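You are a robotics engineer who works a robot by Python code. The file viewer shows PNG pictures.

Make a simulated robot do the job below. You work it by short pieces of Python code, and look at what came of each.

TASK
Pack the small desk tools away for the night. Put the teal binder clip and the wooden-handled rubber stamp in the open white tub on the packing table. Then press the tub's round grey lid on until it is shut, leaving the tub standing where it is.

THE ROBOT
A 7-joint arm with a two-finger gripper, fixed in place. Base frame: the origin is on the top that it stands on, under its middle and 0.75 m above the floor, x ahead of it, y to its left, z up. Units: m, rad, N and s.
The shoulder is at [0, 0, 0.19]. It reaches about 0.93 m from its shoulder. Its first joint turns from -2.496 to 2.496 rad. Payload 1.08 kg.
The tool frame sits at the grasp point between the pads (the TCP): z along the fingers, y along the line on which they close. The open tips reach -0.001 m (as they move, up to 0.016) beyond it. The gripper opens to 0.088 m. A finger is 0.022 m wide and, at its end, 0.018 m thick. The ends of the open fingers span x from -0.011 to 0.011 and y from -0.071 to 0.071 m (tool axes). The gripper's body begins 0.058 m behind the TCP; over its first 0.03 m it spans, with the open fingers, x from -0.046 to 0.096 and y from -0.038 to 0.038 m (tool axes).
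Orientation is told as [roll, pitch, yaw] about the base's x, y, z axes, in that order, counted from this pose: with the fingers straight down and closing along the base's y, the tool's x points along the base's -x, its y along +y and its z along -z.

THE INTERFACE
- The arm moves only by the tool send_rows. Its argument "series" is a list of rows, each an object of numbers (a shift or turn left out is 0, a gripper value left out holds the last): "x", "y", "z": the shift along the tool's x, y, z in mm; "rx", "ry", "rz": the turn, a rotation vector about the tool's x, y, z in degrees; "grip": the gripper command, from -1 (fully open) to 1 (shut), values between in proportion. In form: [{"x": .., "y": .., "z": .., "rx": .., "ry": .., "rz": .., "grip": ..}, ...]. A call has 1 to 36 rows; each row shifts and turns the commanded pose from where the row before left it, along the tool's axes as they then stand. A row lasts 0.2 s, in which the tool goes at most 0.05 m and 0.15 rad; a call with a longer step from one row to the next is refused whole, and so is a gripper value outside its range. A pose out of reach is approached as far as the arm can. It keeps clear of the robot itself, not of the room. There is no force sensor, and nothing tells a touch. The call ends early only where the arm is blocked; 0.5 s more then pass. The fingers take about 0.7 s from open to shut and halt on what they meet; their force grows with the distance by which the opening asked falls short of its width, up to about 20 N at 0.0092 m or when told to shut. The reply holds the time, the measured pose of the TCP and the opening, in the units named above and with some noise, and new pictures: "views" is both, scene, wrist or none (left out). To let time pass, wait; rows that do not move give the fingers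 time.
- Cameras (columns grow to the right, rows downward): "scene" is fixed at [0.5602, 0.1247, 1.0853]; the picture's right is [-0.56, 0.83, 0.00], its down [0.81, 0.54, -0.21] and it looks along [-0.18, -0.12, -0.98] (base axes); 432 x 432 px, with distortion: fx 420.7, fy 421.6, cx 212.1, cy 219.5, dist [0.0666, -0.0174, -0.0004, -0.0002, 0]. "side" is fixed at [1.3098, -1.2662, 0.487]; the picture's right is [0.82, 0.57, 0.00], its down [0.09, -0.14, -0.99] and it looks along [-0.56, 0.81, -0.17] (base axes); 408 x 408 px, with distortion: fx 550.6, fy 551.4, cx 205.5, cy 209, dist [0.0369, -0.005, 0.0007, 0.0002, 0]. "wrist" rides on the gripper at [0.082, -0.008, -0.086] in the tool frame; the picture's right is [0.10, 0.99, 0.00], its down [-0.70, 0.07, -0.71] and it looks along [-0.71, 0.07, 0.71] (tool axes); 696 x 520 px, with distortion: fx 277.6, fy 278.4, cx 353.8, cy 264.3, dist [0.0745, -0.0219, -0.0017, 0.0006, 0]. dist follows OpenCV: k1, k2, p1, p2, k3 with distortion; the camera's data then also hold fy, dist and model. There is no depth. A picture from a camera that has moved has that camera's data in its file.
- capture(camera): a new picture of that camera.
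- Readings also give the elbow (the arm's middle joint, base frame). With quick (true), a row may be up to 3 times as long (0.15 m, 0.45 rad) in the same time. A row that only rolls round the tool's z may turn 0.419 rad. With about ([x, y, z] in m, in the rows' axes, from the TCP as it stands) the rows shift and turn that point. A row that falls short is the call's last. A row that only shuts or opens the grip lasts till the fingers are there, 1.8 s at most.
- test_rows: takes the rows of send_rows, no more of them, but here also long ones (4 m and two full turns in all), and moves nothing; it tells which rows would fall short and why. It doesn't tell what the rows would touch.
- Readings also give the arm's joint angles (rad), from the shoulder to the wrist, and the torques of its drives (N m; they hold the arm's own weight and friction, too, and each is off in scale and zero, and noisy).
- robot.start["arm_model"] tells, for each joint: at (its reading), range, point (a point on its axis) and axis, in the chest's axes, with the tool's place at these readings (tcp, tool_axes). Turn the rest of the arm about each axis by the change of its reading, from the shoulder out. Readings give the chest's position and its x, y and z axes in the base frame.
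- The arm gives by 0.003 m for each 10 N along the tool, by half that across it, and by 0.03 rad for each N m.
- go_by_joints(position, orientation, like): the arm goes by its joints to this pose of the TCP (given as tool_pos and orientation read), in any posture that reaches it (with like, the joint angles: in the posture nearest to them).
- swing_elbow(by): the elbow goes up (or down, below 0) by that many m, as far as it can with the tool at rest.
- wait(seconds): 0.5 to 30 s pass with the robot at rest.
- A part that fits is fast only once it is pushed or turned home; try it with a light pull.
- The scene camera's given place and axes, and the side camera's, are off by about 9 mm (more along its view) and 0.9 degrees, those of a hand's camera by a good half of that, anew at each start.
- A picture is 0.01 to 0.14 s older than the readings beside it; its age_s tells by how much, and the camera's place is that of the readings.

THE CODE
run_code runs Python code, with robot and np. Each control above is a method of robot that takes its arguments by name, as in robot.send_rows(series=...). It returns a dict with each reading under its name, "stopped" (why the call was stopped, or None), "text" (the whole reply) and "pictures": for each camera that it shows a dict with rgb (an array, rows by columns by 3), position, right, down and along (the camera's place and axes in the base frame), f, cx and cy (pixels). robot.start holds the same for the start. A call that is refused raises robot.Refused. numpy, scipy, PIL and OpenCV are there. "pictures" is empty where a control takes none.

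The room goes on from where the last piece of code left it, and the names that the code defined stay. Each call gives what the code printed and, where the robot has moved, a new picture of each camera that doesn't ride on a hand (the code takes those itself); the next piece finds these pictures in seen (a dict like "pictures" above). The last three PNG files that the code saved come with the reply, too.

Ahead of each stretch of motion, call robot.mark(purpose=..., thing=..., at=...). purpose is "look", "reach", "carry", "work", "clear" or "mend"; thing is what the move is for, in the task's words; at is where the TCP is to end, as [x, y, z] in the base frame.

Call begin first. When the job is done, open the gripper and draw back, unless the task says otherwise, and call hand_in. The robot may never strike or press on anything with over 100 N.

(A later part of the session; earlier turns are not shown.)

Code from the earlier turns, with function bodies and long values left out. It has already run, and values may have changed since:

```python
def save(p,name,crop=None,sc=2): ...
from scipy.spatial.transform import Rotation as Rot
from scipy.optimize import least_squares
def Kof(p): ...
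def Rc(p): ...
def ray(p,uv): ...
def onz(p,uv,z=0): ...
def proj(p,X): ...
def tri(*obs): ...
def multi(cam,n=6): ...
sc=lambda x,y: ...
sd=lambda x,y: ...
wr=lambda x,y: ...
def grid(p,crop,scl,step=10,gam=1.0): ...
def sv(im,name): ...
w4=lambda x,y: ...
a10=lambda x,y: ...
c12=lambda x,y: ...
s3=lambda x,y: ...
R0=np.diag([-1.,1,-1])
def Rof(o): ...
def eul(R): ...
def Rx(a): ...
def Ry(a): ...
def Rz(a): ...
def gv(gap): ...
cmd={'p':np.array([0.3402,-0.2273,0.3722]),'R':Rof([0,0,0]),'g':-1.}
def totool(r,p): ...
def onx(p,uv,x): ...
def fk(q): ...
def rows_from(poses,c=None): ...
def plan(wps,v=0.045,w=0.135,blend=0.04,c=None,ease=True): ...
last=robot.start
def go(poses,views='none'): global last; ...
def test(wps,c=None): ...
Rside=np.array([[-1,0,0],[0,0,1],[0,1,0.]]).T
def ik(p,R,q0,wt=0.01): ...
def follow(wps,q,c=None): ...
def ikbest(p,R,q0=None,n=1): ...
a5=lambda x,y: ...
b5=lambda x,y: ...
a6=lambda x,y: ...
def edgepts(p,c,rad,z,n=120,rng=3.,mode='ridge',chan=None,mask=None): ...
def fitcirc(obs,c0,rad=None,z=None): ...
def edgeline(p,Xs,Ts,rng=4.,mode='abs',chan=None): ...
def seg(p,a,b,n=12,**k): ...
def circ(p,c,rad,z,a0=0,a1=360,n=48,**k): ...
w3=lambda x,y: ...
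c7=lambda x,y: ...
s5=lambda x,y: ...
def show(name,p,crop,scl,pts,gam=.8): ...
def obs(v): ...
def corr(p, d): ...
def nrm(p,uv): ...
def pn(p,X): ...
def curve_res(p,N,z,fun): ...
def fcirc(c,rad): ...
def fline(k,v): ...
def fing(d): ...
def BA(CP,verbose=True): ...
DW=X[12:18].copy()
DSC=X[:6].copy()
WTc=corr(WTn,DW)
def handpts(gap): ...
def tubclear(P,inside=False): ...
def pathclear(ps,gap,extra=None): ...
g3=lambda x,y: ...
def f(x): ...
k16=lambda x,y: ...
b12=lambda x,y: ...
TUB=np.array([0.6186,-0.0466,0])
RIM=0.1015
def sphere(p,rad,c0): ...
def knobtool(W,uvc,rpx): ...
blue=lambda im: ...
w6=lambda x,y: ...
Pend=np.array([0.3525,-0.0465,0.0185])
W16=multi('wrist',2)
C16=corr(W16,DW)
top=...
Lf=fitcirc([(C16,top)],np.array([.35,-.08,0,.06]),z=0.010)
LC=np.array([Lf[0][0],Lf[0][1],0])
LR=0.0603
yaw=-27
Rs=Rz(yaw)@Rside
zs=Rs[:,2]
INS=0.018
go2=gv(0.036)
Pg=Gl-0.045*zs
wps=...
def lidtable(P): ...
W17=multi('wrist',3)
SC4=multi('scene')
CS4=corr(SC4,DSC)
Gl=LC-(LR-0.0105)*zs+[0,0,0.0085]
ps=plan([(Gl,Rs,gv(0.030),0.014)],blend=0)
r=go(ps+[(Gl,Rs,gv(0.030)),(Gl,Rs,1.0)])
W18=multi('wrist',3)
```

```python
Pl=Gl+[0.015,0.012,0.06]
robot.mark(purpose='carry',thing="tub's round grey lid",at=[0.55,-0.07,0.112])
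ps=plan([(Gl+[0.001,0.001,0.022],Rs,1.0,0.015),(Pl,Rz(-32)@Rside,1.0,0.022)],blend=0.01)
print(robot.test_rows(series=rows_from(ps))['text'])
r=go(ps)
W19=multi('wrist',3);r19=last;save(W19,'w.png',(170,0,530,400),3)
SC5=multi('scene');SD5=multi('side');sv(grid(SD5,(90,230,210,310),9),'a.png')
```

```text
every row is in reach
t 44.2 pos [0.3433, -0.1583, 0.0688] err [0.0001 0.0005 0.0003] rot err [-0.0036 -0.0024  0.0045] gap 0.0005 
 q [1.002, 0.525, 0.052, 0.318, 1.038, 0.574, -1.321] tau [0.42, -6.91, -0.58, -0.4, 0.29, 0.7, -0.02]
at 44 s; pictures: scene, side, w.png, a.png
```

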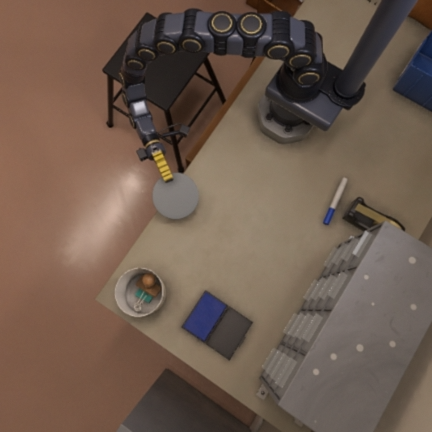

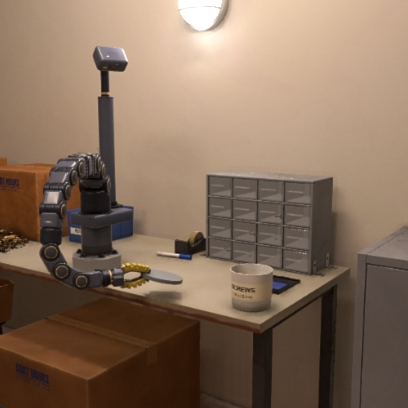

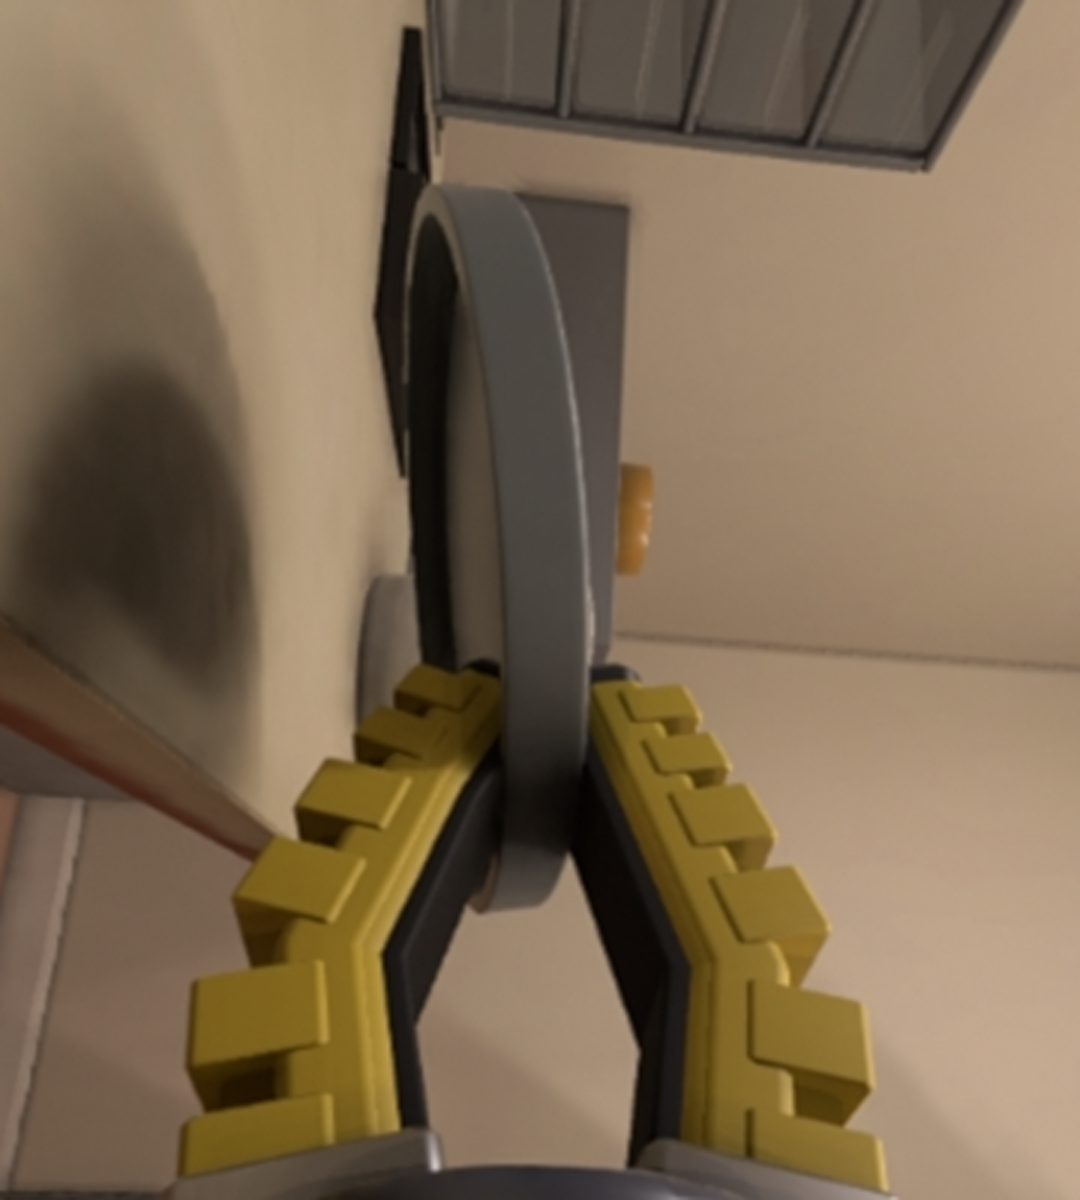

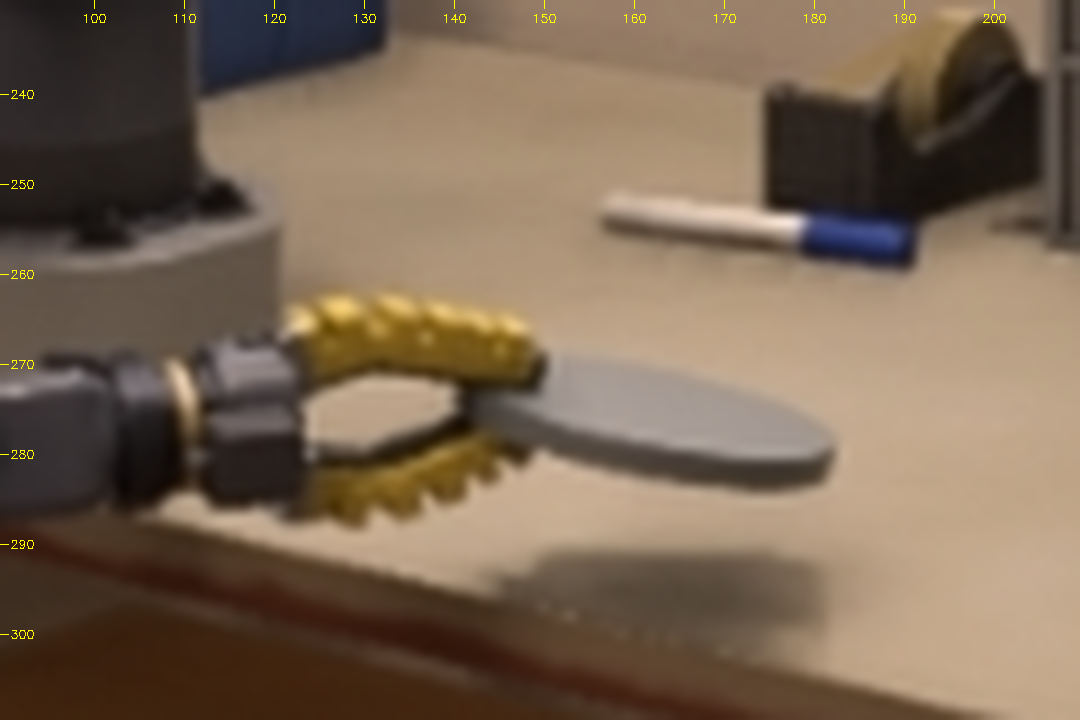

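```python
w0_=lambda x,y:((x+.5)/3-.5+170,(y+.5)/3-.5)
OB={'bo':[(436,186),(452,215),(468,270),(485,370),(497,480),(504,600),(505,720),(503,820),(497,880),(415,215),(407,280),(405,380),(408,500)],
'to':[(520,197),(545,260),(565,360),(580,480),(587,600),(585,730),(572,840),(552,898)],
'bi':[(430,213),(415,260),(410,350),(412,480),(420,620)],'pi':[(456,280),(448,380),(446,500),(450,600),(455,660)]}
ang=np.linspace(0,2*np.pi,720,endpoint=False)
def lidframe(x): return Rot.from_rotvec([x[3],0,x[4]]).as_matrix()@np.array([[1,0,0],[0,0,1],[0,-1,0.]])
def ring(c,A,rad,h): return c+np.c_[rad*np.cos(ang),rad*np.sin(ang),0*ang+h]@A.T
def dcurve(cam,N,Xs):
    U=pn(cam,Xs);D=N[:,None]-U[None];i=np.argmin((D**2).sum(2),1);t=U[(i+1)%len(U)]-U[i-1];t/=np.linalg.norm(t,axis=1)[:,None]
    e=N-U[i];return (e[:,0]*t[:,1]-e[:,1]*t[:,0])*cam['f']
NO={k:nrm(W19,[w0_(*a) for a in v]) for k,v in OB.items()}
R19=Rof(r19['orientation']);p19=np.array(r19['tool_pos']);CS5=corr(SC5,DSC)
cw=p19+R19@[0,-0.008,0.049]
eS=circ(CS5,cw,.0595,cw[2],rng=3,chan=blue,a0=-90,a1=200);NS=nrm(CS5,eS)
def f(x):
    A=lidframe(x);c=x[:3];H,Ri,dp=x[5:8]
    return np.r_[dcurve(WTc,NO['bo'],ring(c,A,.0602,0)),dcurve(WTc,NO['to'],ring(c,A,.0602,H)),dcurve(WTc,NO['bi'],ring(c,A,Ri,0)),dcurve(WTc,NO['pi'],ring(c,A,Ri,dp)),
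      0.5*dcurve(CS5,NS,ring(c,A,.0605,H*0.7)@R19.T+p19)]
rr=least_squares(f,[0,-0.016,0.048,0.19,0,0.01,0.058,0.008],loss='soft_l1',x_scale=[.001]*3+[.01]*2+[.001]*3);LT=rr.x
print(LT,np.degrees(LT[3:5]),lidframe(LT)[:,2]);print(rr.fun.round(1))
```

```text
[-0.0014 -0.0184  0.0482  0.2252  0.0015  0.0102  0.0567  0.0082] [12.9017  0.0833] [-0.0014  0.9748  0.2233]
[-0.8 -0.2  0.4  0.6  0.5  0.1 -0.6 -0.3 -0.2  0.3  0.5  0.4  0.5  0.4
 -0.1 -0.4 -0.1  0.2  0.3  0.1 -0.4  0.1 -0.2 -0.5 -0.7 -0.4  0.5 -0.3
 -0.2 -0.   0.  -0.  -0.  -0.1 -0.1  0.   0.  -0.   0.   0.1  0.   0.1
  0.1  0.1  0.   0.1  0.1  0.1  0.1  0.1  0.1  0.2 -0.  -0.   0.1  0.3
  0.1  0.2  0.2  0.2  0.   0.1  0.1  0.1  0.   0.2  0.2  0.2  0.3  0.1
  0.1  0.1  0.2  0.1  0.1  0.  -0.  -0.1  0.3]
at 44 s; pictures: none, as the robot has not moved
```

```python
eT=circ(corr(SC5,DSC),TUB,.0554,RIM,mode='ridge',rng=2,n=72);TS=fitcirc([(CS5,eT)],np.array([.618,-.046,.1013,.055]),z=0.1013);print('tub by scene',TS)
TUB=np.array([0.6176,-0.0462,0]);RIM=0.1013
AL=lidframe(LT);cL=LT[:3]
LIDP=np.r_[ring(cL,AL,.0602,0)[::12],ring(cL,AL,.0602,.01)[::12]]
for yaw in (-40,-45,-50,-55,-60,-70):
    Rq=Rz(yaw)@Rx(12.9)@Rside;h=Rz(yaw)[:,1]
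    Pq=TUB-0.0235*h+[0,0,RIM+0.0005]-Rq@cL
    Rl=Rz(yaw)@Rside
    wps=[(np.array([0.42,-0.15,0.135]),Rz((yaw-32)/2)@Rx(8)@Rside,1),(Pq+[0,0,0.025]-0.004*h,Rq,1),(Pq,Rq,1),(Pq-0.03*h+[0,0,-0.005],Rl,0),(Pq-0.03*h+[0,0,0.012],Rl,0),(Pq+0.003*h+[0,0,0.016],Rl,0)]
    print(yaw,Pq,end=' ');test(wps)
```

```text
tub by scene (array([ 0.617 , -0.046 ,  0.1013,  0.0553]), 0.20252785053831088)
-40 [ 0.5686 -0.1024  0.109 ] every row is in reach
-45 [ 0.5639 -0.098   0.109 ] every row is in reach
-50 [ 0.5596 -0.0931  0.109 ] every row is in reach
-55 [ 0.5557 -0.0879  0.109 ] every row is in reach
-60 [ 0.5523 -0.0823  0.109 ] every row is in reach
-70 [ 0.5471 -0.0704  0.109 ] every row is in reach
at 44 s; pictures: scene, side
```

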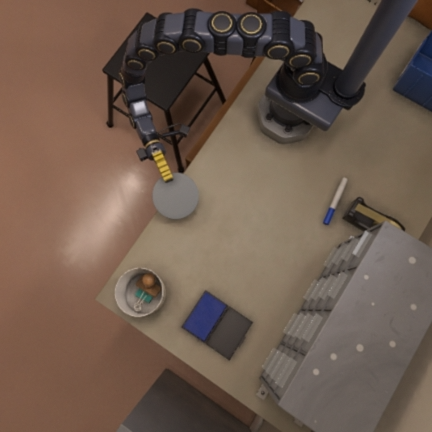

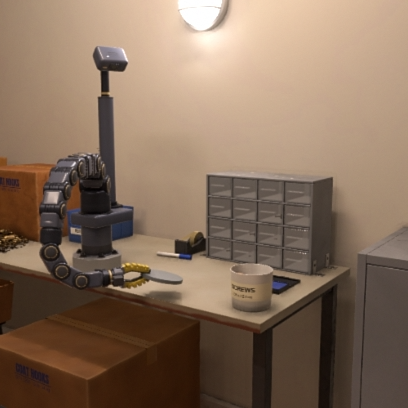

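```python
yaw=-50
Rq=Rz(yaw)@Rx(12.9)@Rside;h=Rz(yaw)[:,1];lat=Rz(yaw)[:,0]
Pq=TUB-0.0245*h+[0,0,RIM+0.0005]-Rq@cL
wps=[(np.array([0.42,-0.145,0.128]),Rz(-40)@Rx(9)@Rside,1.0,0.036),(Pq-0.03*h+[0,0,0.024],Rq,1.0,0.036),(Pq+[0,0,0.013],Rq,1.0,0.018)]
ps=plan(wps,blend=0.025)
print(len(ps),robot.test_rows(series=rows_from(ps))['text']);cl=pathclear(ps,0.001,LIDP);print(cl)
if cl.min()>0.003:
    robot.mark(purpose='carry',thing="tub's round grey lid",at=Pq.tolist())
    r=go(ps)
    W20=multi('wrist',3);r20=last;save(W20,'w.png',(70,0,530,420),3)
    SC6=multi('scene');SD6=multi('side');sv(np.hstack([grid(SC6,(100,240,180,330),9),grid(SD6,(195,230,285,320),9)]),'a.png')
```

```text
9 every row is in reach
[0.1268 0.096  0.0665 0.0356 0.0172 0.0173 0.021  0.0155 0.0078]
t 46.6 pos [0.5584, -0.0902, 0.1226] err [-0.0004  0.0035  0.0006] rot err [ 0.0023  0.0019 -0.0033] gap 0.0005 
 q [0.55, 0.541, 0.04, 0.291, 1.88, 0.567, -1.22] tau [0.22, -8.18, -0.2, -1.54, 0.36, 0.65, -0.08]
at 47 s; pictures: scene, side, w.png, a.png
```

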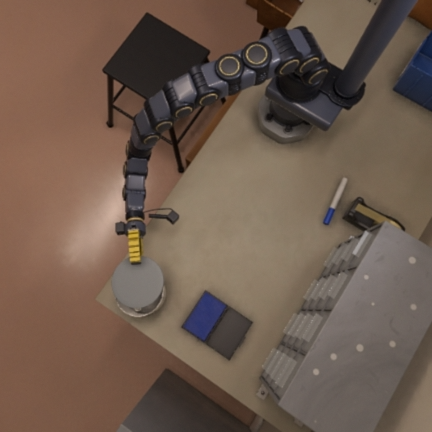

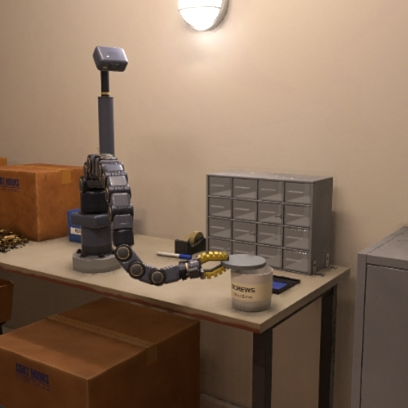

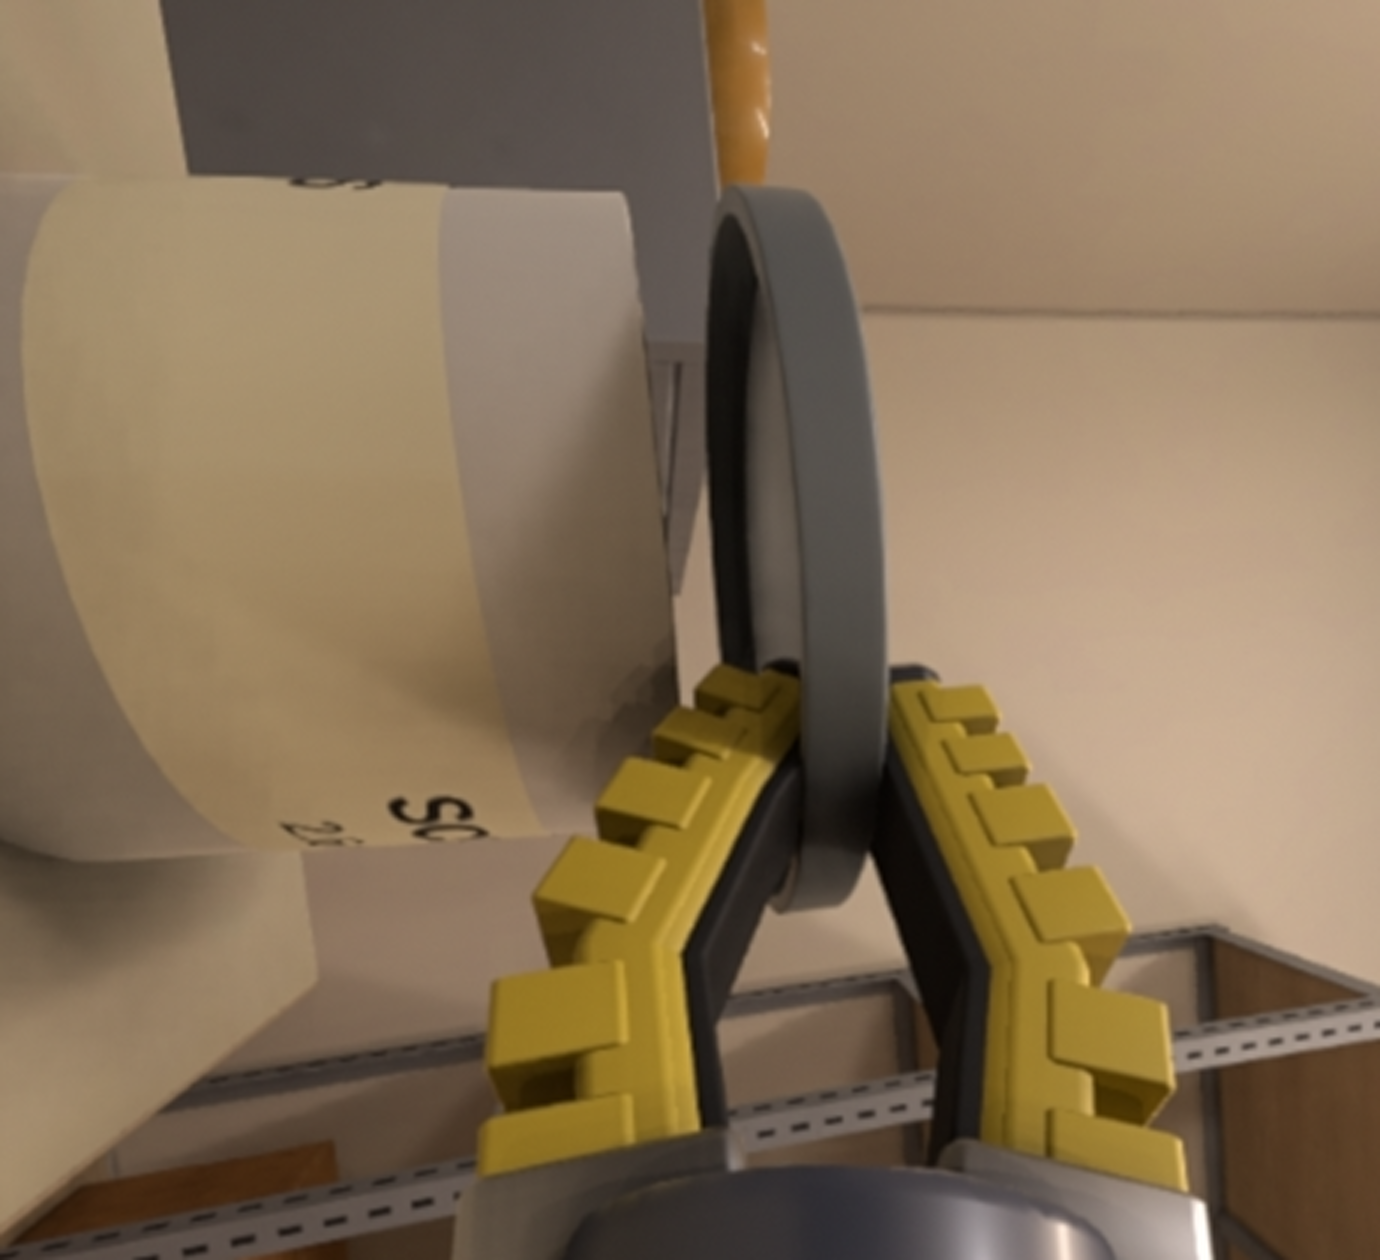

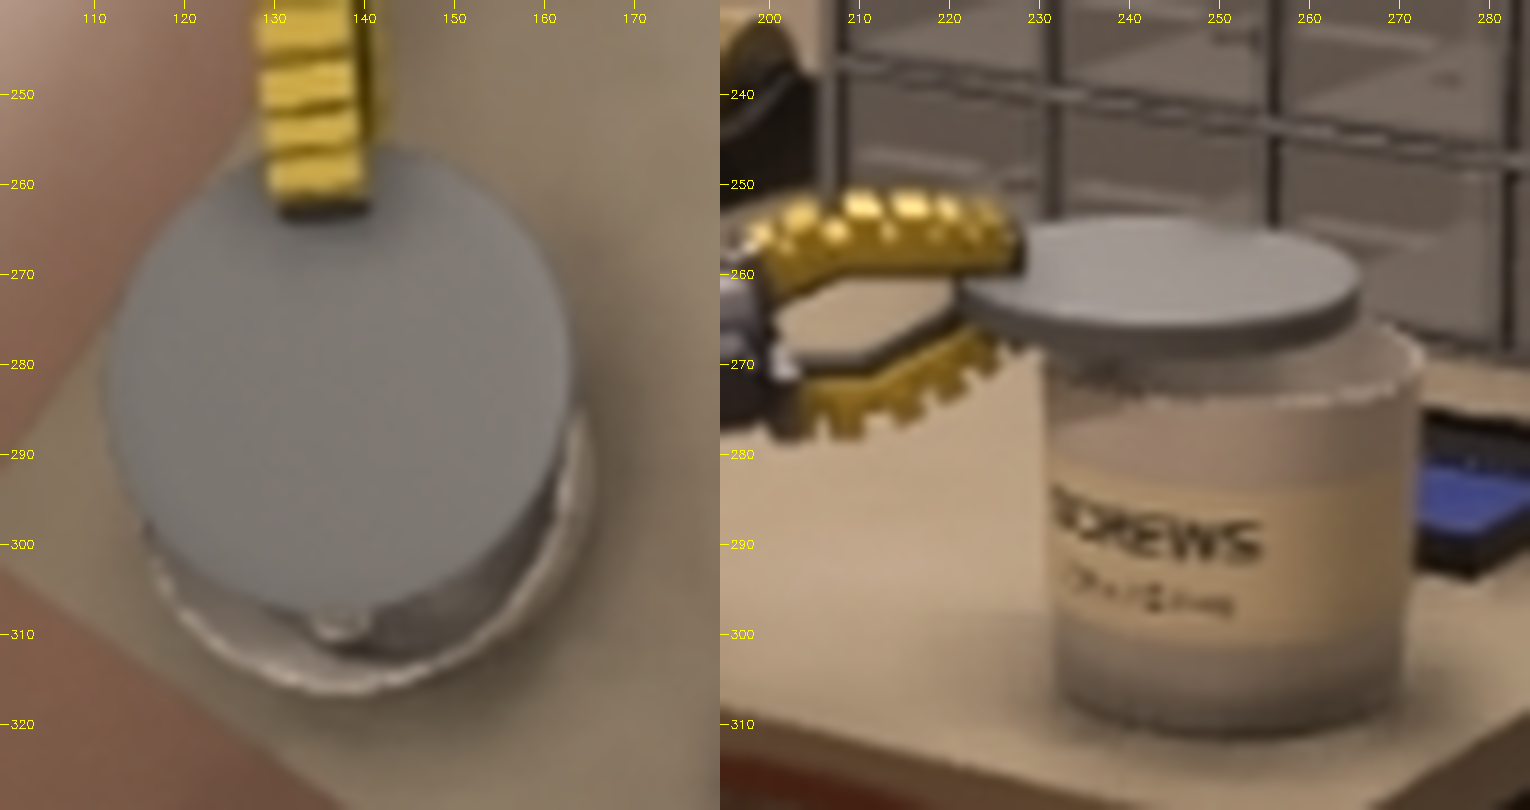

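```python
w7=lambda x,y:((x+.5)/3-.5+70,(y+.5)/3-.5)
def tang(cam,uvs,rfun):
    """centre of an upright round thing from outline points; rfun(z) gives its radius"""
    R_=[ray(cam,uv) for uv in uvs]
    def f(c):
        out=[]
        for o,d in R_:
            t=((c-o[:2])@d[:2])/(d[:2]@d[:2]);P=o+t*d;out.append((np.hypot(*(P[:2]-c))-rfun(P[2]))*1000)
        return out
    r=least_squares(f,TUB[:2]);return r.x,r.fun
rt=lambda z:0.0531+(0.0562-0.0531)*z/RIM
C20=corr(W20,DW)
print('tub',tang(C20,[w7(*a) for a in [(600,192),(470,188),(20,174),(555,835),(200,853),(110,860)]],rt))
print('lid',tang(C20,[w7(*a) for a in [(770,186),(810,909)]],lambda z:0.0602))
R20=Rof(r20['orientation']);p20=np.array(r20['tool_pos']);print('lid by hand',p20+R20@cL,R20@AL[:,2])
print('rim z',[ (lambda o,d:(o+d*least_squares(lambda t:np.hypot(*((o+d*t)[:2]-TUB[:2]))-0.0562,0.05).x)[2])(*ray(C20,w7(*a))) for a in [(641,320),(660,480),(676,640)]])
CS6=corr(SC6,DSC);cw=p20+R20@cL
print('lid by scene',fitcirc([(CS6,circ(CS6,cw,.06,cw[2]+.008,rng=2.5,chan=blue,a0=-120,a1=200))],np.array([.6,-.06,.12,.06]),z=cw[2]+.008))
tip=(handpts(0.0)@R20.T+p20-TUB);tip=tip[(tip[:,2]<0.125)];print('nearest finger point to tub axis',np.hypot(tip[:,0],tip[:,1]).min())
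print('lid offset along/lat',(cw-TUB)@h,(cw-TUB)@lat)
```

```text
tub (array([ 0.6194, -0.0459]), array([ 0.4267,  0.2075, -0.6502,  0.8479, -0.4967, -0.3664]))
lid (array([ 0.6004, -0.0583]), array([0., 0.]))
lid by hand [ 0.5985 -0.0585  0.1154] [ 0.0028 -0.0034  1.    ]
rim z [np.float64(0.10122567718285394), np.float64(0.10138997126893738), np.float64(0.10150541314019365)]
lid by scene (array([ 0.5991, -0.0585,  0.1234,  0.0603]), 0.4321574784393045)
nearest finger point to tub axis 0.057468824979400826
lid offset along/lat -0.022571247372446347 -0.0028363982934247983
at 47 s; pictures: none, as the robot has not moved
```

```python
Pq2=Pq+0.001*lat-0.0005*h+[0,0,-0.0005]
robot.mark(purpose='carry',thing="tub's round grey lid",at=Pq2.tolist())
r=go(plan([(Pq2,Rq,1.0,0.006)],blend=0))
W21=multi('wrist',3);r21=last;save(W21,'w.png',(70,0,530,420),3)
R21=Rof(r21['orientation']);p21=np.array(r21['tool_pos']);cw=p21+R21@cL;print(cw,(cw-TUB)@h,(cw-TUB)@lat)
```

```text
t 47.7 pos [0.5583, -0.0933, 0.1079] err [-0.0008  0.0015 -0.0006] rot err [ 0.0031  0.0025 -0.0033] gap 0.0005 
 q [0.548, 0.559, 0.042, 0.276, 1.881, 0.567, -1.206] tau [0.05, -8.66, -0.49, -1.59, 0.5, 0.67, -0.1]
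[ 0.5984 -0.0616  0.1007] -0.024640469327823596 -0.000533158523194901
at 48 s; pictures: scene, side, w.png
```

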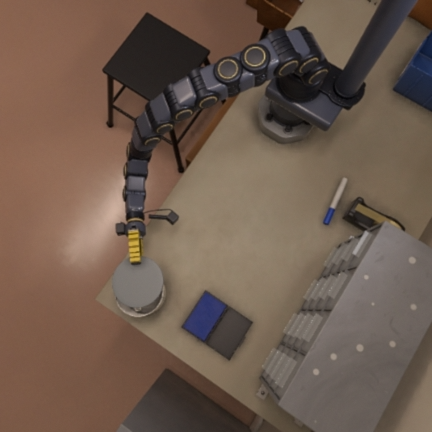

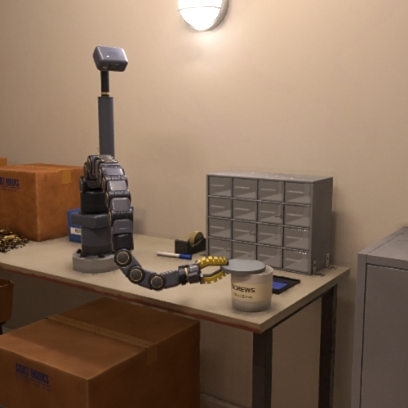

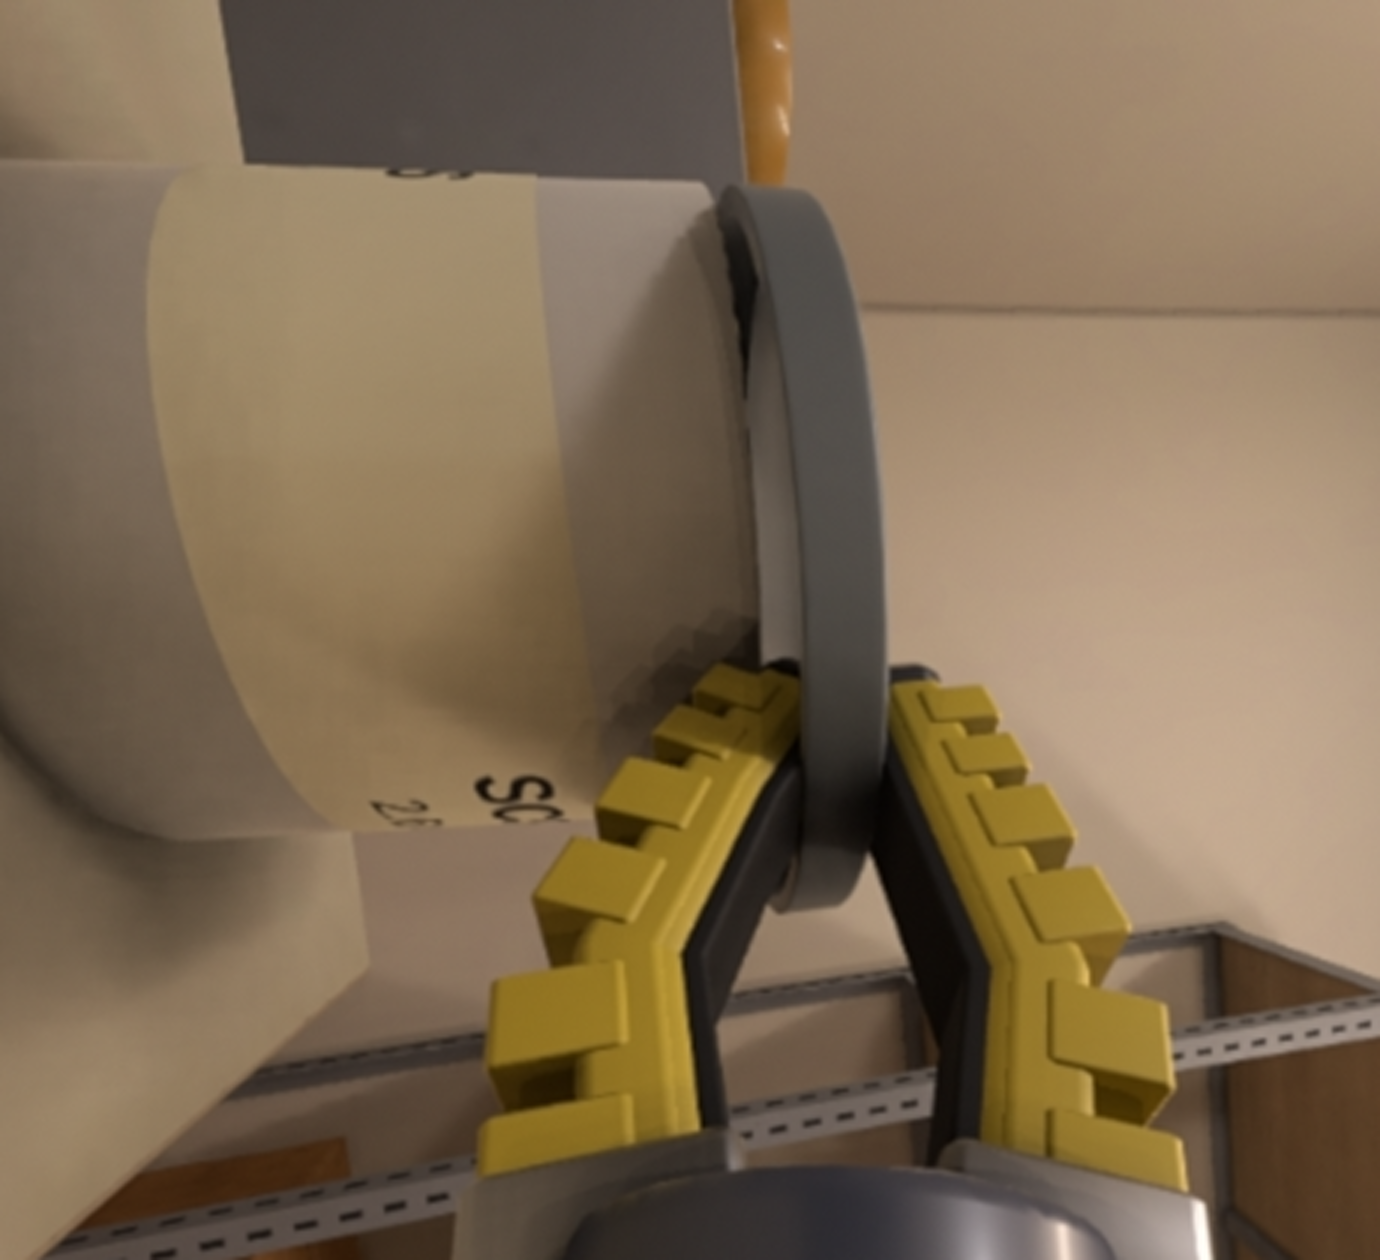

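```python
def Rpitch(a): return Rz(yaw)@Rx(a)@Rside
seq=[(0.007,12.0,0.0003,0.0005),(0.014,9.5,0.001,0.0012),(0.022,6.5,0.0015,0.002),(0.031,3.5,0.002,0.003),(0.040,1,0.002,0.004),(0.047,0,0.002,0.0045)]
ps=[(Pq2-b*h-[0,0,dz],Rpitch(a),gv(gp)) for gp,a,b,dz in seq]
print([tubclear(handpts(gp)@R.T+p).min().round(4) for (p,R,_),(gp,*_2) in zip(ps,seq)])
robot.mark(purpose='clear',thing="tub's round grey lid",at=(ps[-1][0]-0.03*h).tolist())
r=go(ps)
W22=multi('wrist',3);r22=last;save(W22,'w.png',(70,0,530,420),3)
SC7=multi('scene');SD7=multi('side');sv(np.hstack([grid(SC7,(100,240,180,330),9),grid(SD7,(195,230,285,320),9)]),'a.png')
```

```text
[np.float64(0.0032), np.float64(0.0041), np.float64(0.0051), np.float64(0.006), np.float64(0.0069), np.float64(0.0074)]
t 49.2 pos [0.558, -0.0957, 0.1041] err [0.0004 0.0004 0.0001] rot err [ 0.0023  0.0004 -0.0033] gap 0.0485 
 q [0.564, 0.506, 0.035, 0.311, 1.794, 0.494, -1.204] tau [0.36, -7.86, -0.67, -1.57, 0.35, 0.76, -0.02]
at 49 s; pictures: scene, side, w.png, a.png
```

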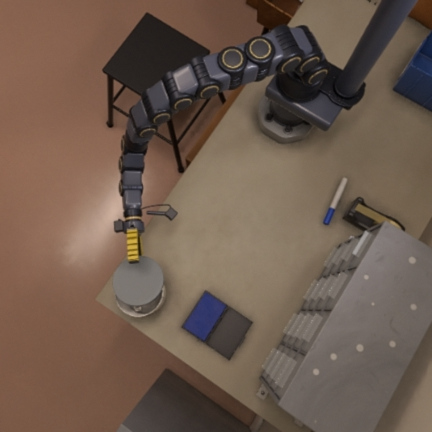

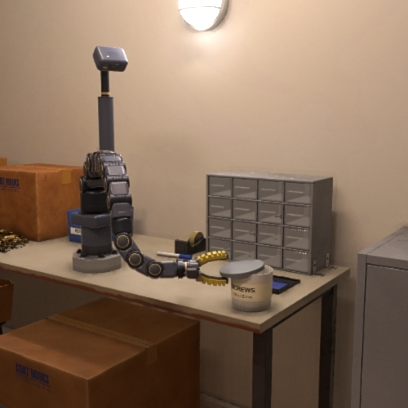

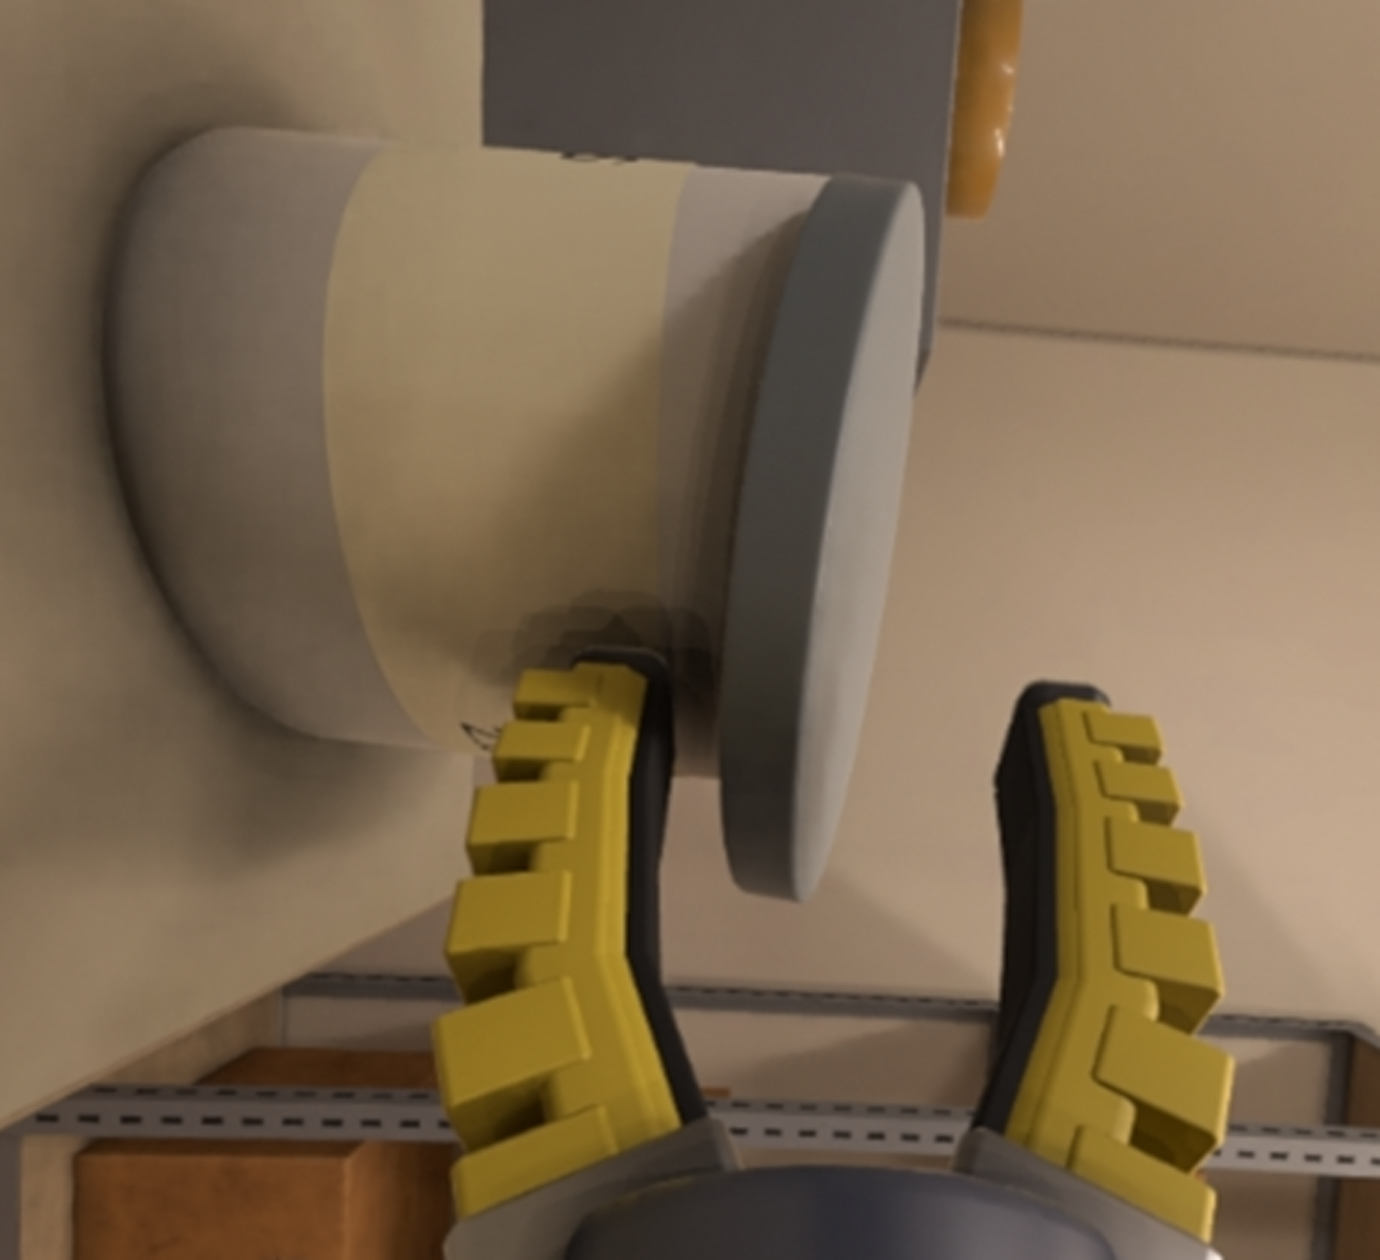

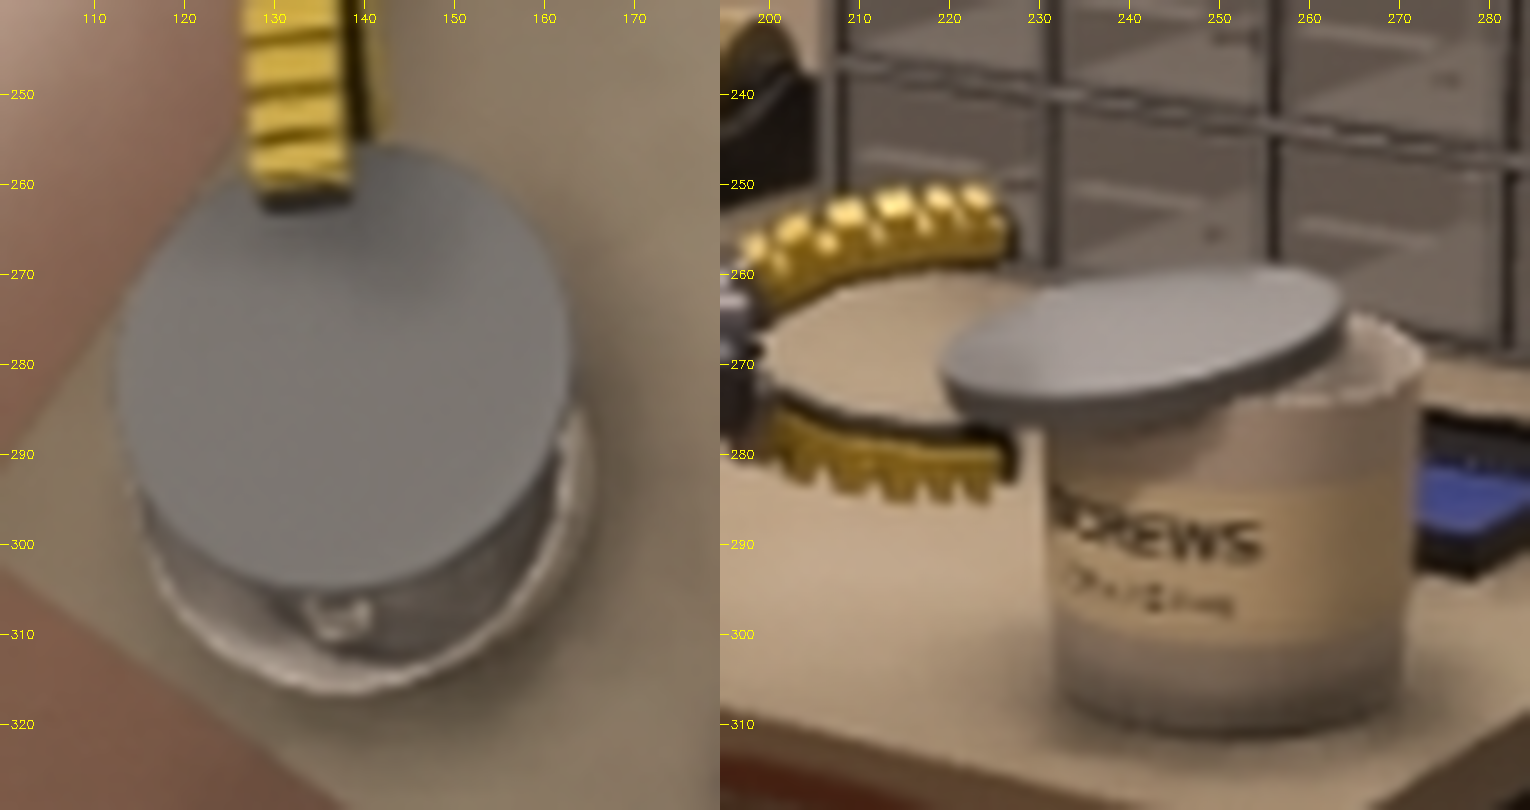

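```python
def wframe(x): return Rot.from_rotvec([x[3],x[4],0]).as_matrix()
def ringedges(p,c,A,rad,hh,a0,a1,n=48,**k):
    a=np.radians(np.linspace(a0,a1,n,endpoint=False))
    return edgeline(p,c+np.c_[rad*np.cos(a),rad*np.sin(a),0*a+hh]@A.T,np.c_[-np.sin(a),np.cos(a),0*a]@A.T,**k)
def fitlid(x0,obs):
    NN=[(cam,nrm(cam,P),rad,hh,wt) for cam,P,rad,hh,wt in obs]
    def f(x):
        A=wframe(x);return np.concatenate([wt*dcurve(cam,N,ring(x[:3],A,rad,hh)) for cam,N,rad,hh,wt in NN])
    r=least_squares(f,x0,loss='soft_l1',f_scale=.5,x_scale=[.001]*3+[.01]*2);return r.x,r.fun
C22=corr(W22,DW);CS7=corr(SC7,DSC)
x0=np.r_[TUB[:2]-0.028*h[:2],0.098,(0.18*lat)[:2]]
bo=[w7(*a) for a in [(820,195),(790,280),(760,380),(740,490),(726,600),(719,720),(722,820),(733,878)]]
to=[w7(*a) for a in [(895,200),(865,290),(838,430),(815,570),(800,710),(794,820),(798,890),(922,220),(922,310),(908,440),(890,580),(862,720),(830,850)]]
x,e=fitlid(x0,[(C22,bo,.0602,0,1),(C22,to,.0597,.010,1)]);print('wrist',x,(x[:3]-TUB)@h,(x[:3]-TUB)@lat,np.abs(e).max())
eS=ringedges(CS7,x[:3],wframe(x),.0602,.009,-120,200,rng=2.5,chan=blue)
x2,e=fitlid(x,[(C22,bo,.0602,0,.3),(C22,to,.0597,.010,.3),(CS7,eS,.0602,.009,1)]);print('both',x2,(x2[:3]-TUB)@h,(x2[:3]-TUB)@lat,np.median(np.abs(e)), 'tilt',np.degrees(x2[3:]@lat[:2]),np.degrees(x2[3:]@h[:2]))
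print('tub wrist',tang(C22,[w7(*a) for a in [(800,173),(700,166),(370,136),(260,127),(700,776),(420,747),(340,740)]],rt))
print('tub scene',fitcirc([(CS7,circ(CS7,TUB,.0554,RIM,mode='ridge',rng=2,a0=-20,a1=100,n=30))],np.array([.618,-.046,.1013,.055]),z=0.1013,rad=0.0553))
show('a.png',SC7,(100,240,180,330),10,[((255,0,0),eS),((0,255,0),proj(CS7,ring(x2[:3],wframe(x2),.0602,.009)[::6]))])
near=x2[:3]+wframe(x2)@(-0.0602*h);print('near bottom',near,'top',near+wframe(x2)[:,2]*0.01)
for n,a in dict(tipin=(668,668),tip=(620,649),tipout=(573,660),t1=(518,673),padflat=(640,720)).items(): print(n,onx(WTc,w7(*a),0.011))
```

```text
wrist [ 0.5983 -0.0624  0.0978  0.1038 -0.1524] -0.025221843237442847 -4.237223393920181e-06 1.7650028137580993
both [ 0.5986 -0.0609  0.0978  0.1053 -0.1506] -0.023980992592149013 -0.0009793943758351848 0.245815453293599 tilt 10.488240592580778 -0.9255666729065026
tub wrist (array([ 0.6187, -0.0469]), array([ 0.4517,  0.2267, -0.1757, -0.5077,  0.176 , -0.1782, -0.0036]))
tub scene (array([ 0.6171, -0.0457,  0.1013,  0.0553]), 0.27347204093556426)
near bottom [ 0.5533 -0.099   0.0869] top [ 0.5518 -0.1     0.0967]
tipin [ 0.011  -0.0255  0.0081]
tip [ 0.011  -0.0328  0.0116]
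tipout [ 0.011  -0.0385  0.0082]
t1 [ 0.011  -0.0449  0.0043]
padflat [ 0.011  -0.0274 -0.0035]
at 49 s; pictures: a.png
```

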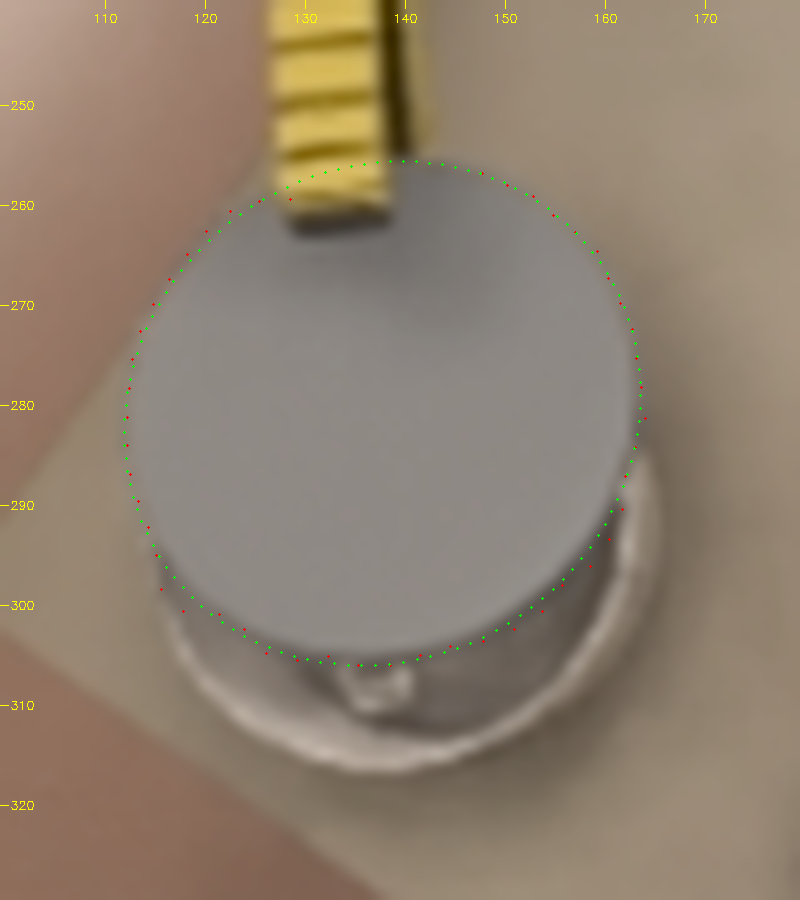

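```python
Rl=Rpitch(0);gp=cmd['g']
def HP(a,l,z): return TUB+a*h+l*lat+[0,0,z]
print((cmd['p']-TUB)@h,(cmd['p']-TUB)@lat)
ps=[(HP(-0.088,-0.0005,0.104),Rl,gp),(HP(-0.103,-0.0005,0.105),Rl,gp),(HP(-0.108,-0.0005,0.116),Rl,gp),(HP(-0.106,-0.0005,0.127),Rl,gp),(HP(-0.101,-0.0005,0.128),Rl,gp)]
ps2=[(HP(-0.101+0.004*i,-0.0005+0.0002*i,0.128+0.0008*i),Rl,gp) for i in range(1,6)]
print(robot.test_rows(series=rows_from(ps+ps2))['text'])
robot.mark(purpose='work',thing="tub's round grey lid",at=ps2[-1][0].tolist())
r=go(ps+ps2)
W23=multi('wrist',3);r23=last;save(W23,'w.png',(70,0,530,420),3)
SC8=multi('scene');SD8=multi('side');sv(np.hstack([grid(SC8,(100,240,180,330),9),grid(SD8,(195,230,285,320),9)]),'a.png')
```

```text
-0.07806558757806048 -0.000362006065129503
every row is in reach
t 51.6 pos [0.5548, -0.0991, 0.1343] err [-0.0011 -0.0005  0.0023] rot err [ 0.001   0.0019 -0.0013] gap 0.0485 
 q [0.557, 0.473, 0.052, 0.335, 1.765, 0.492, -1.197] tau [-0.05, -8.03, -0.26, -1.32, 0.5, 0.56, -0.03]
at 52 s; pictures: scene, side, w.png, a.png
```

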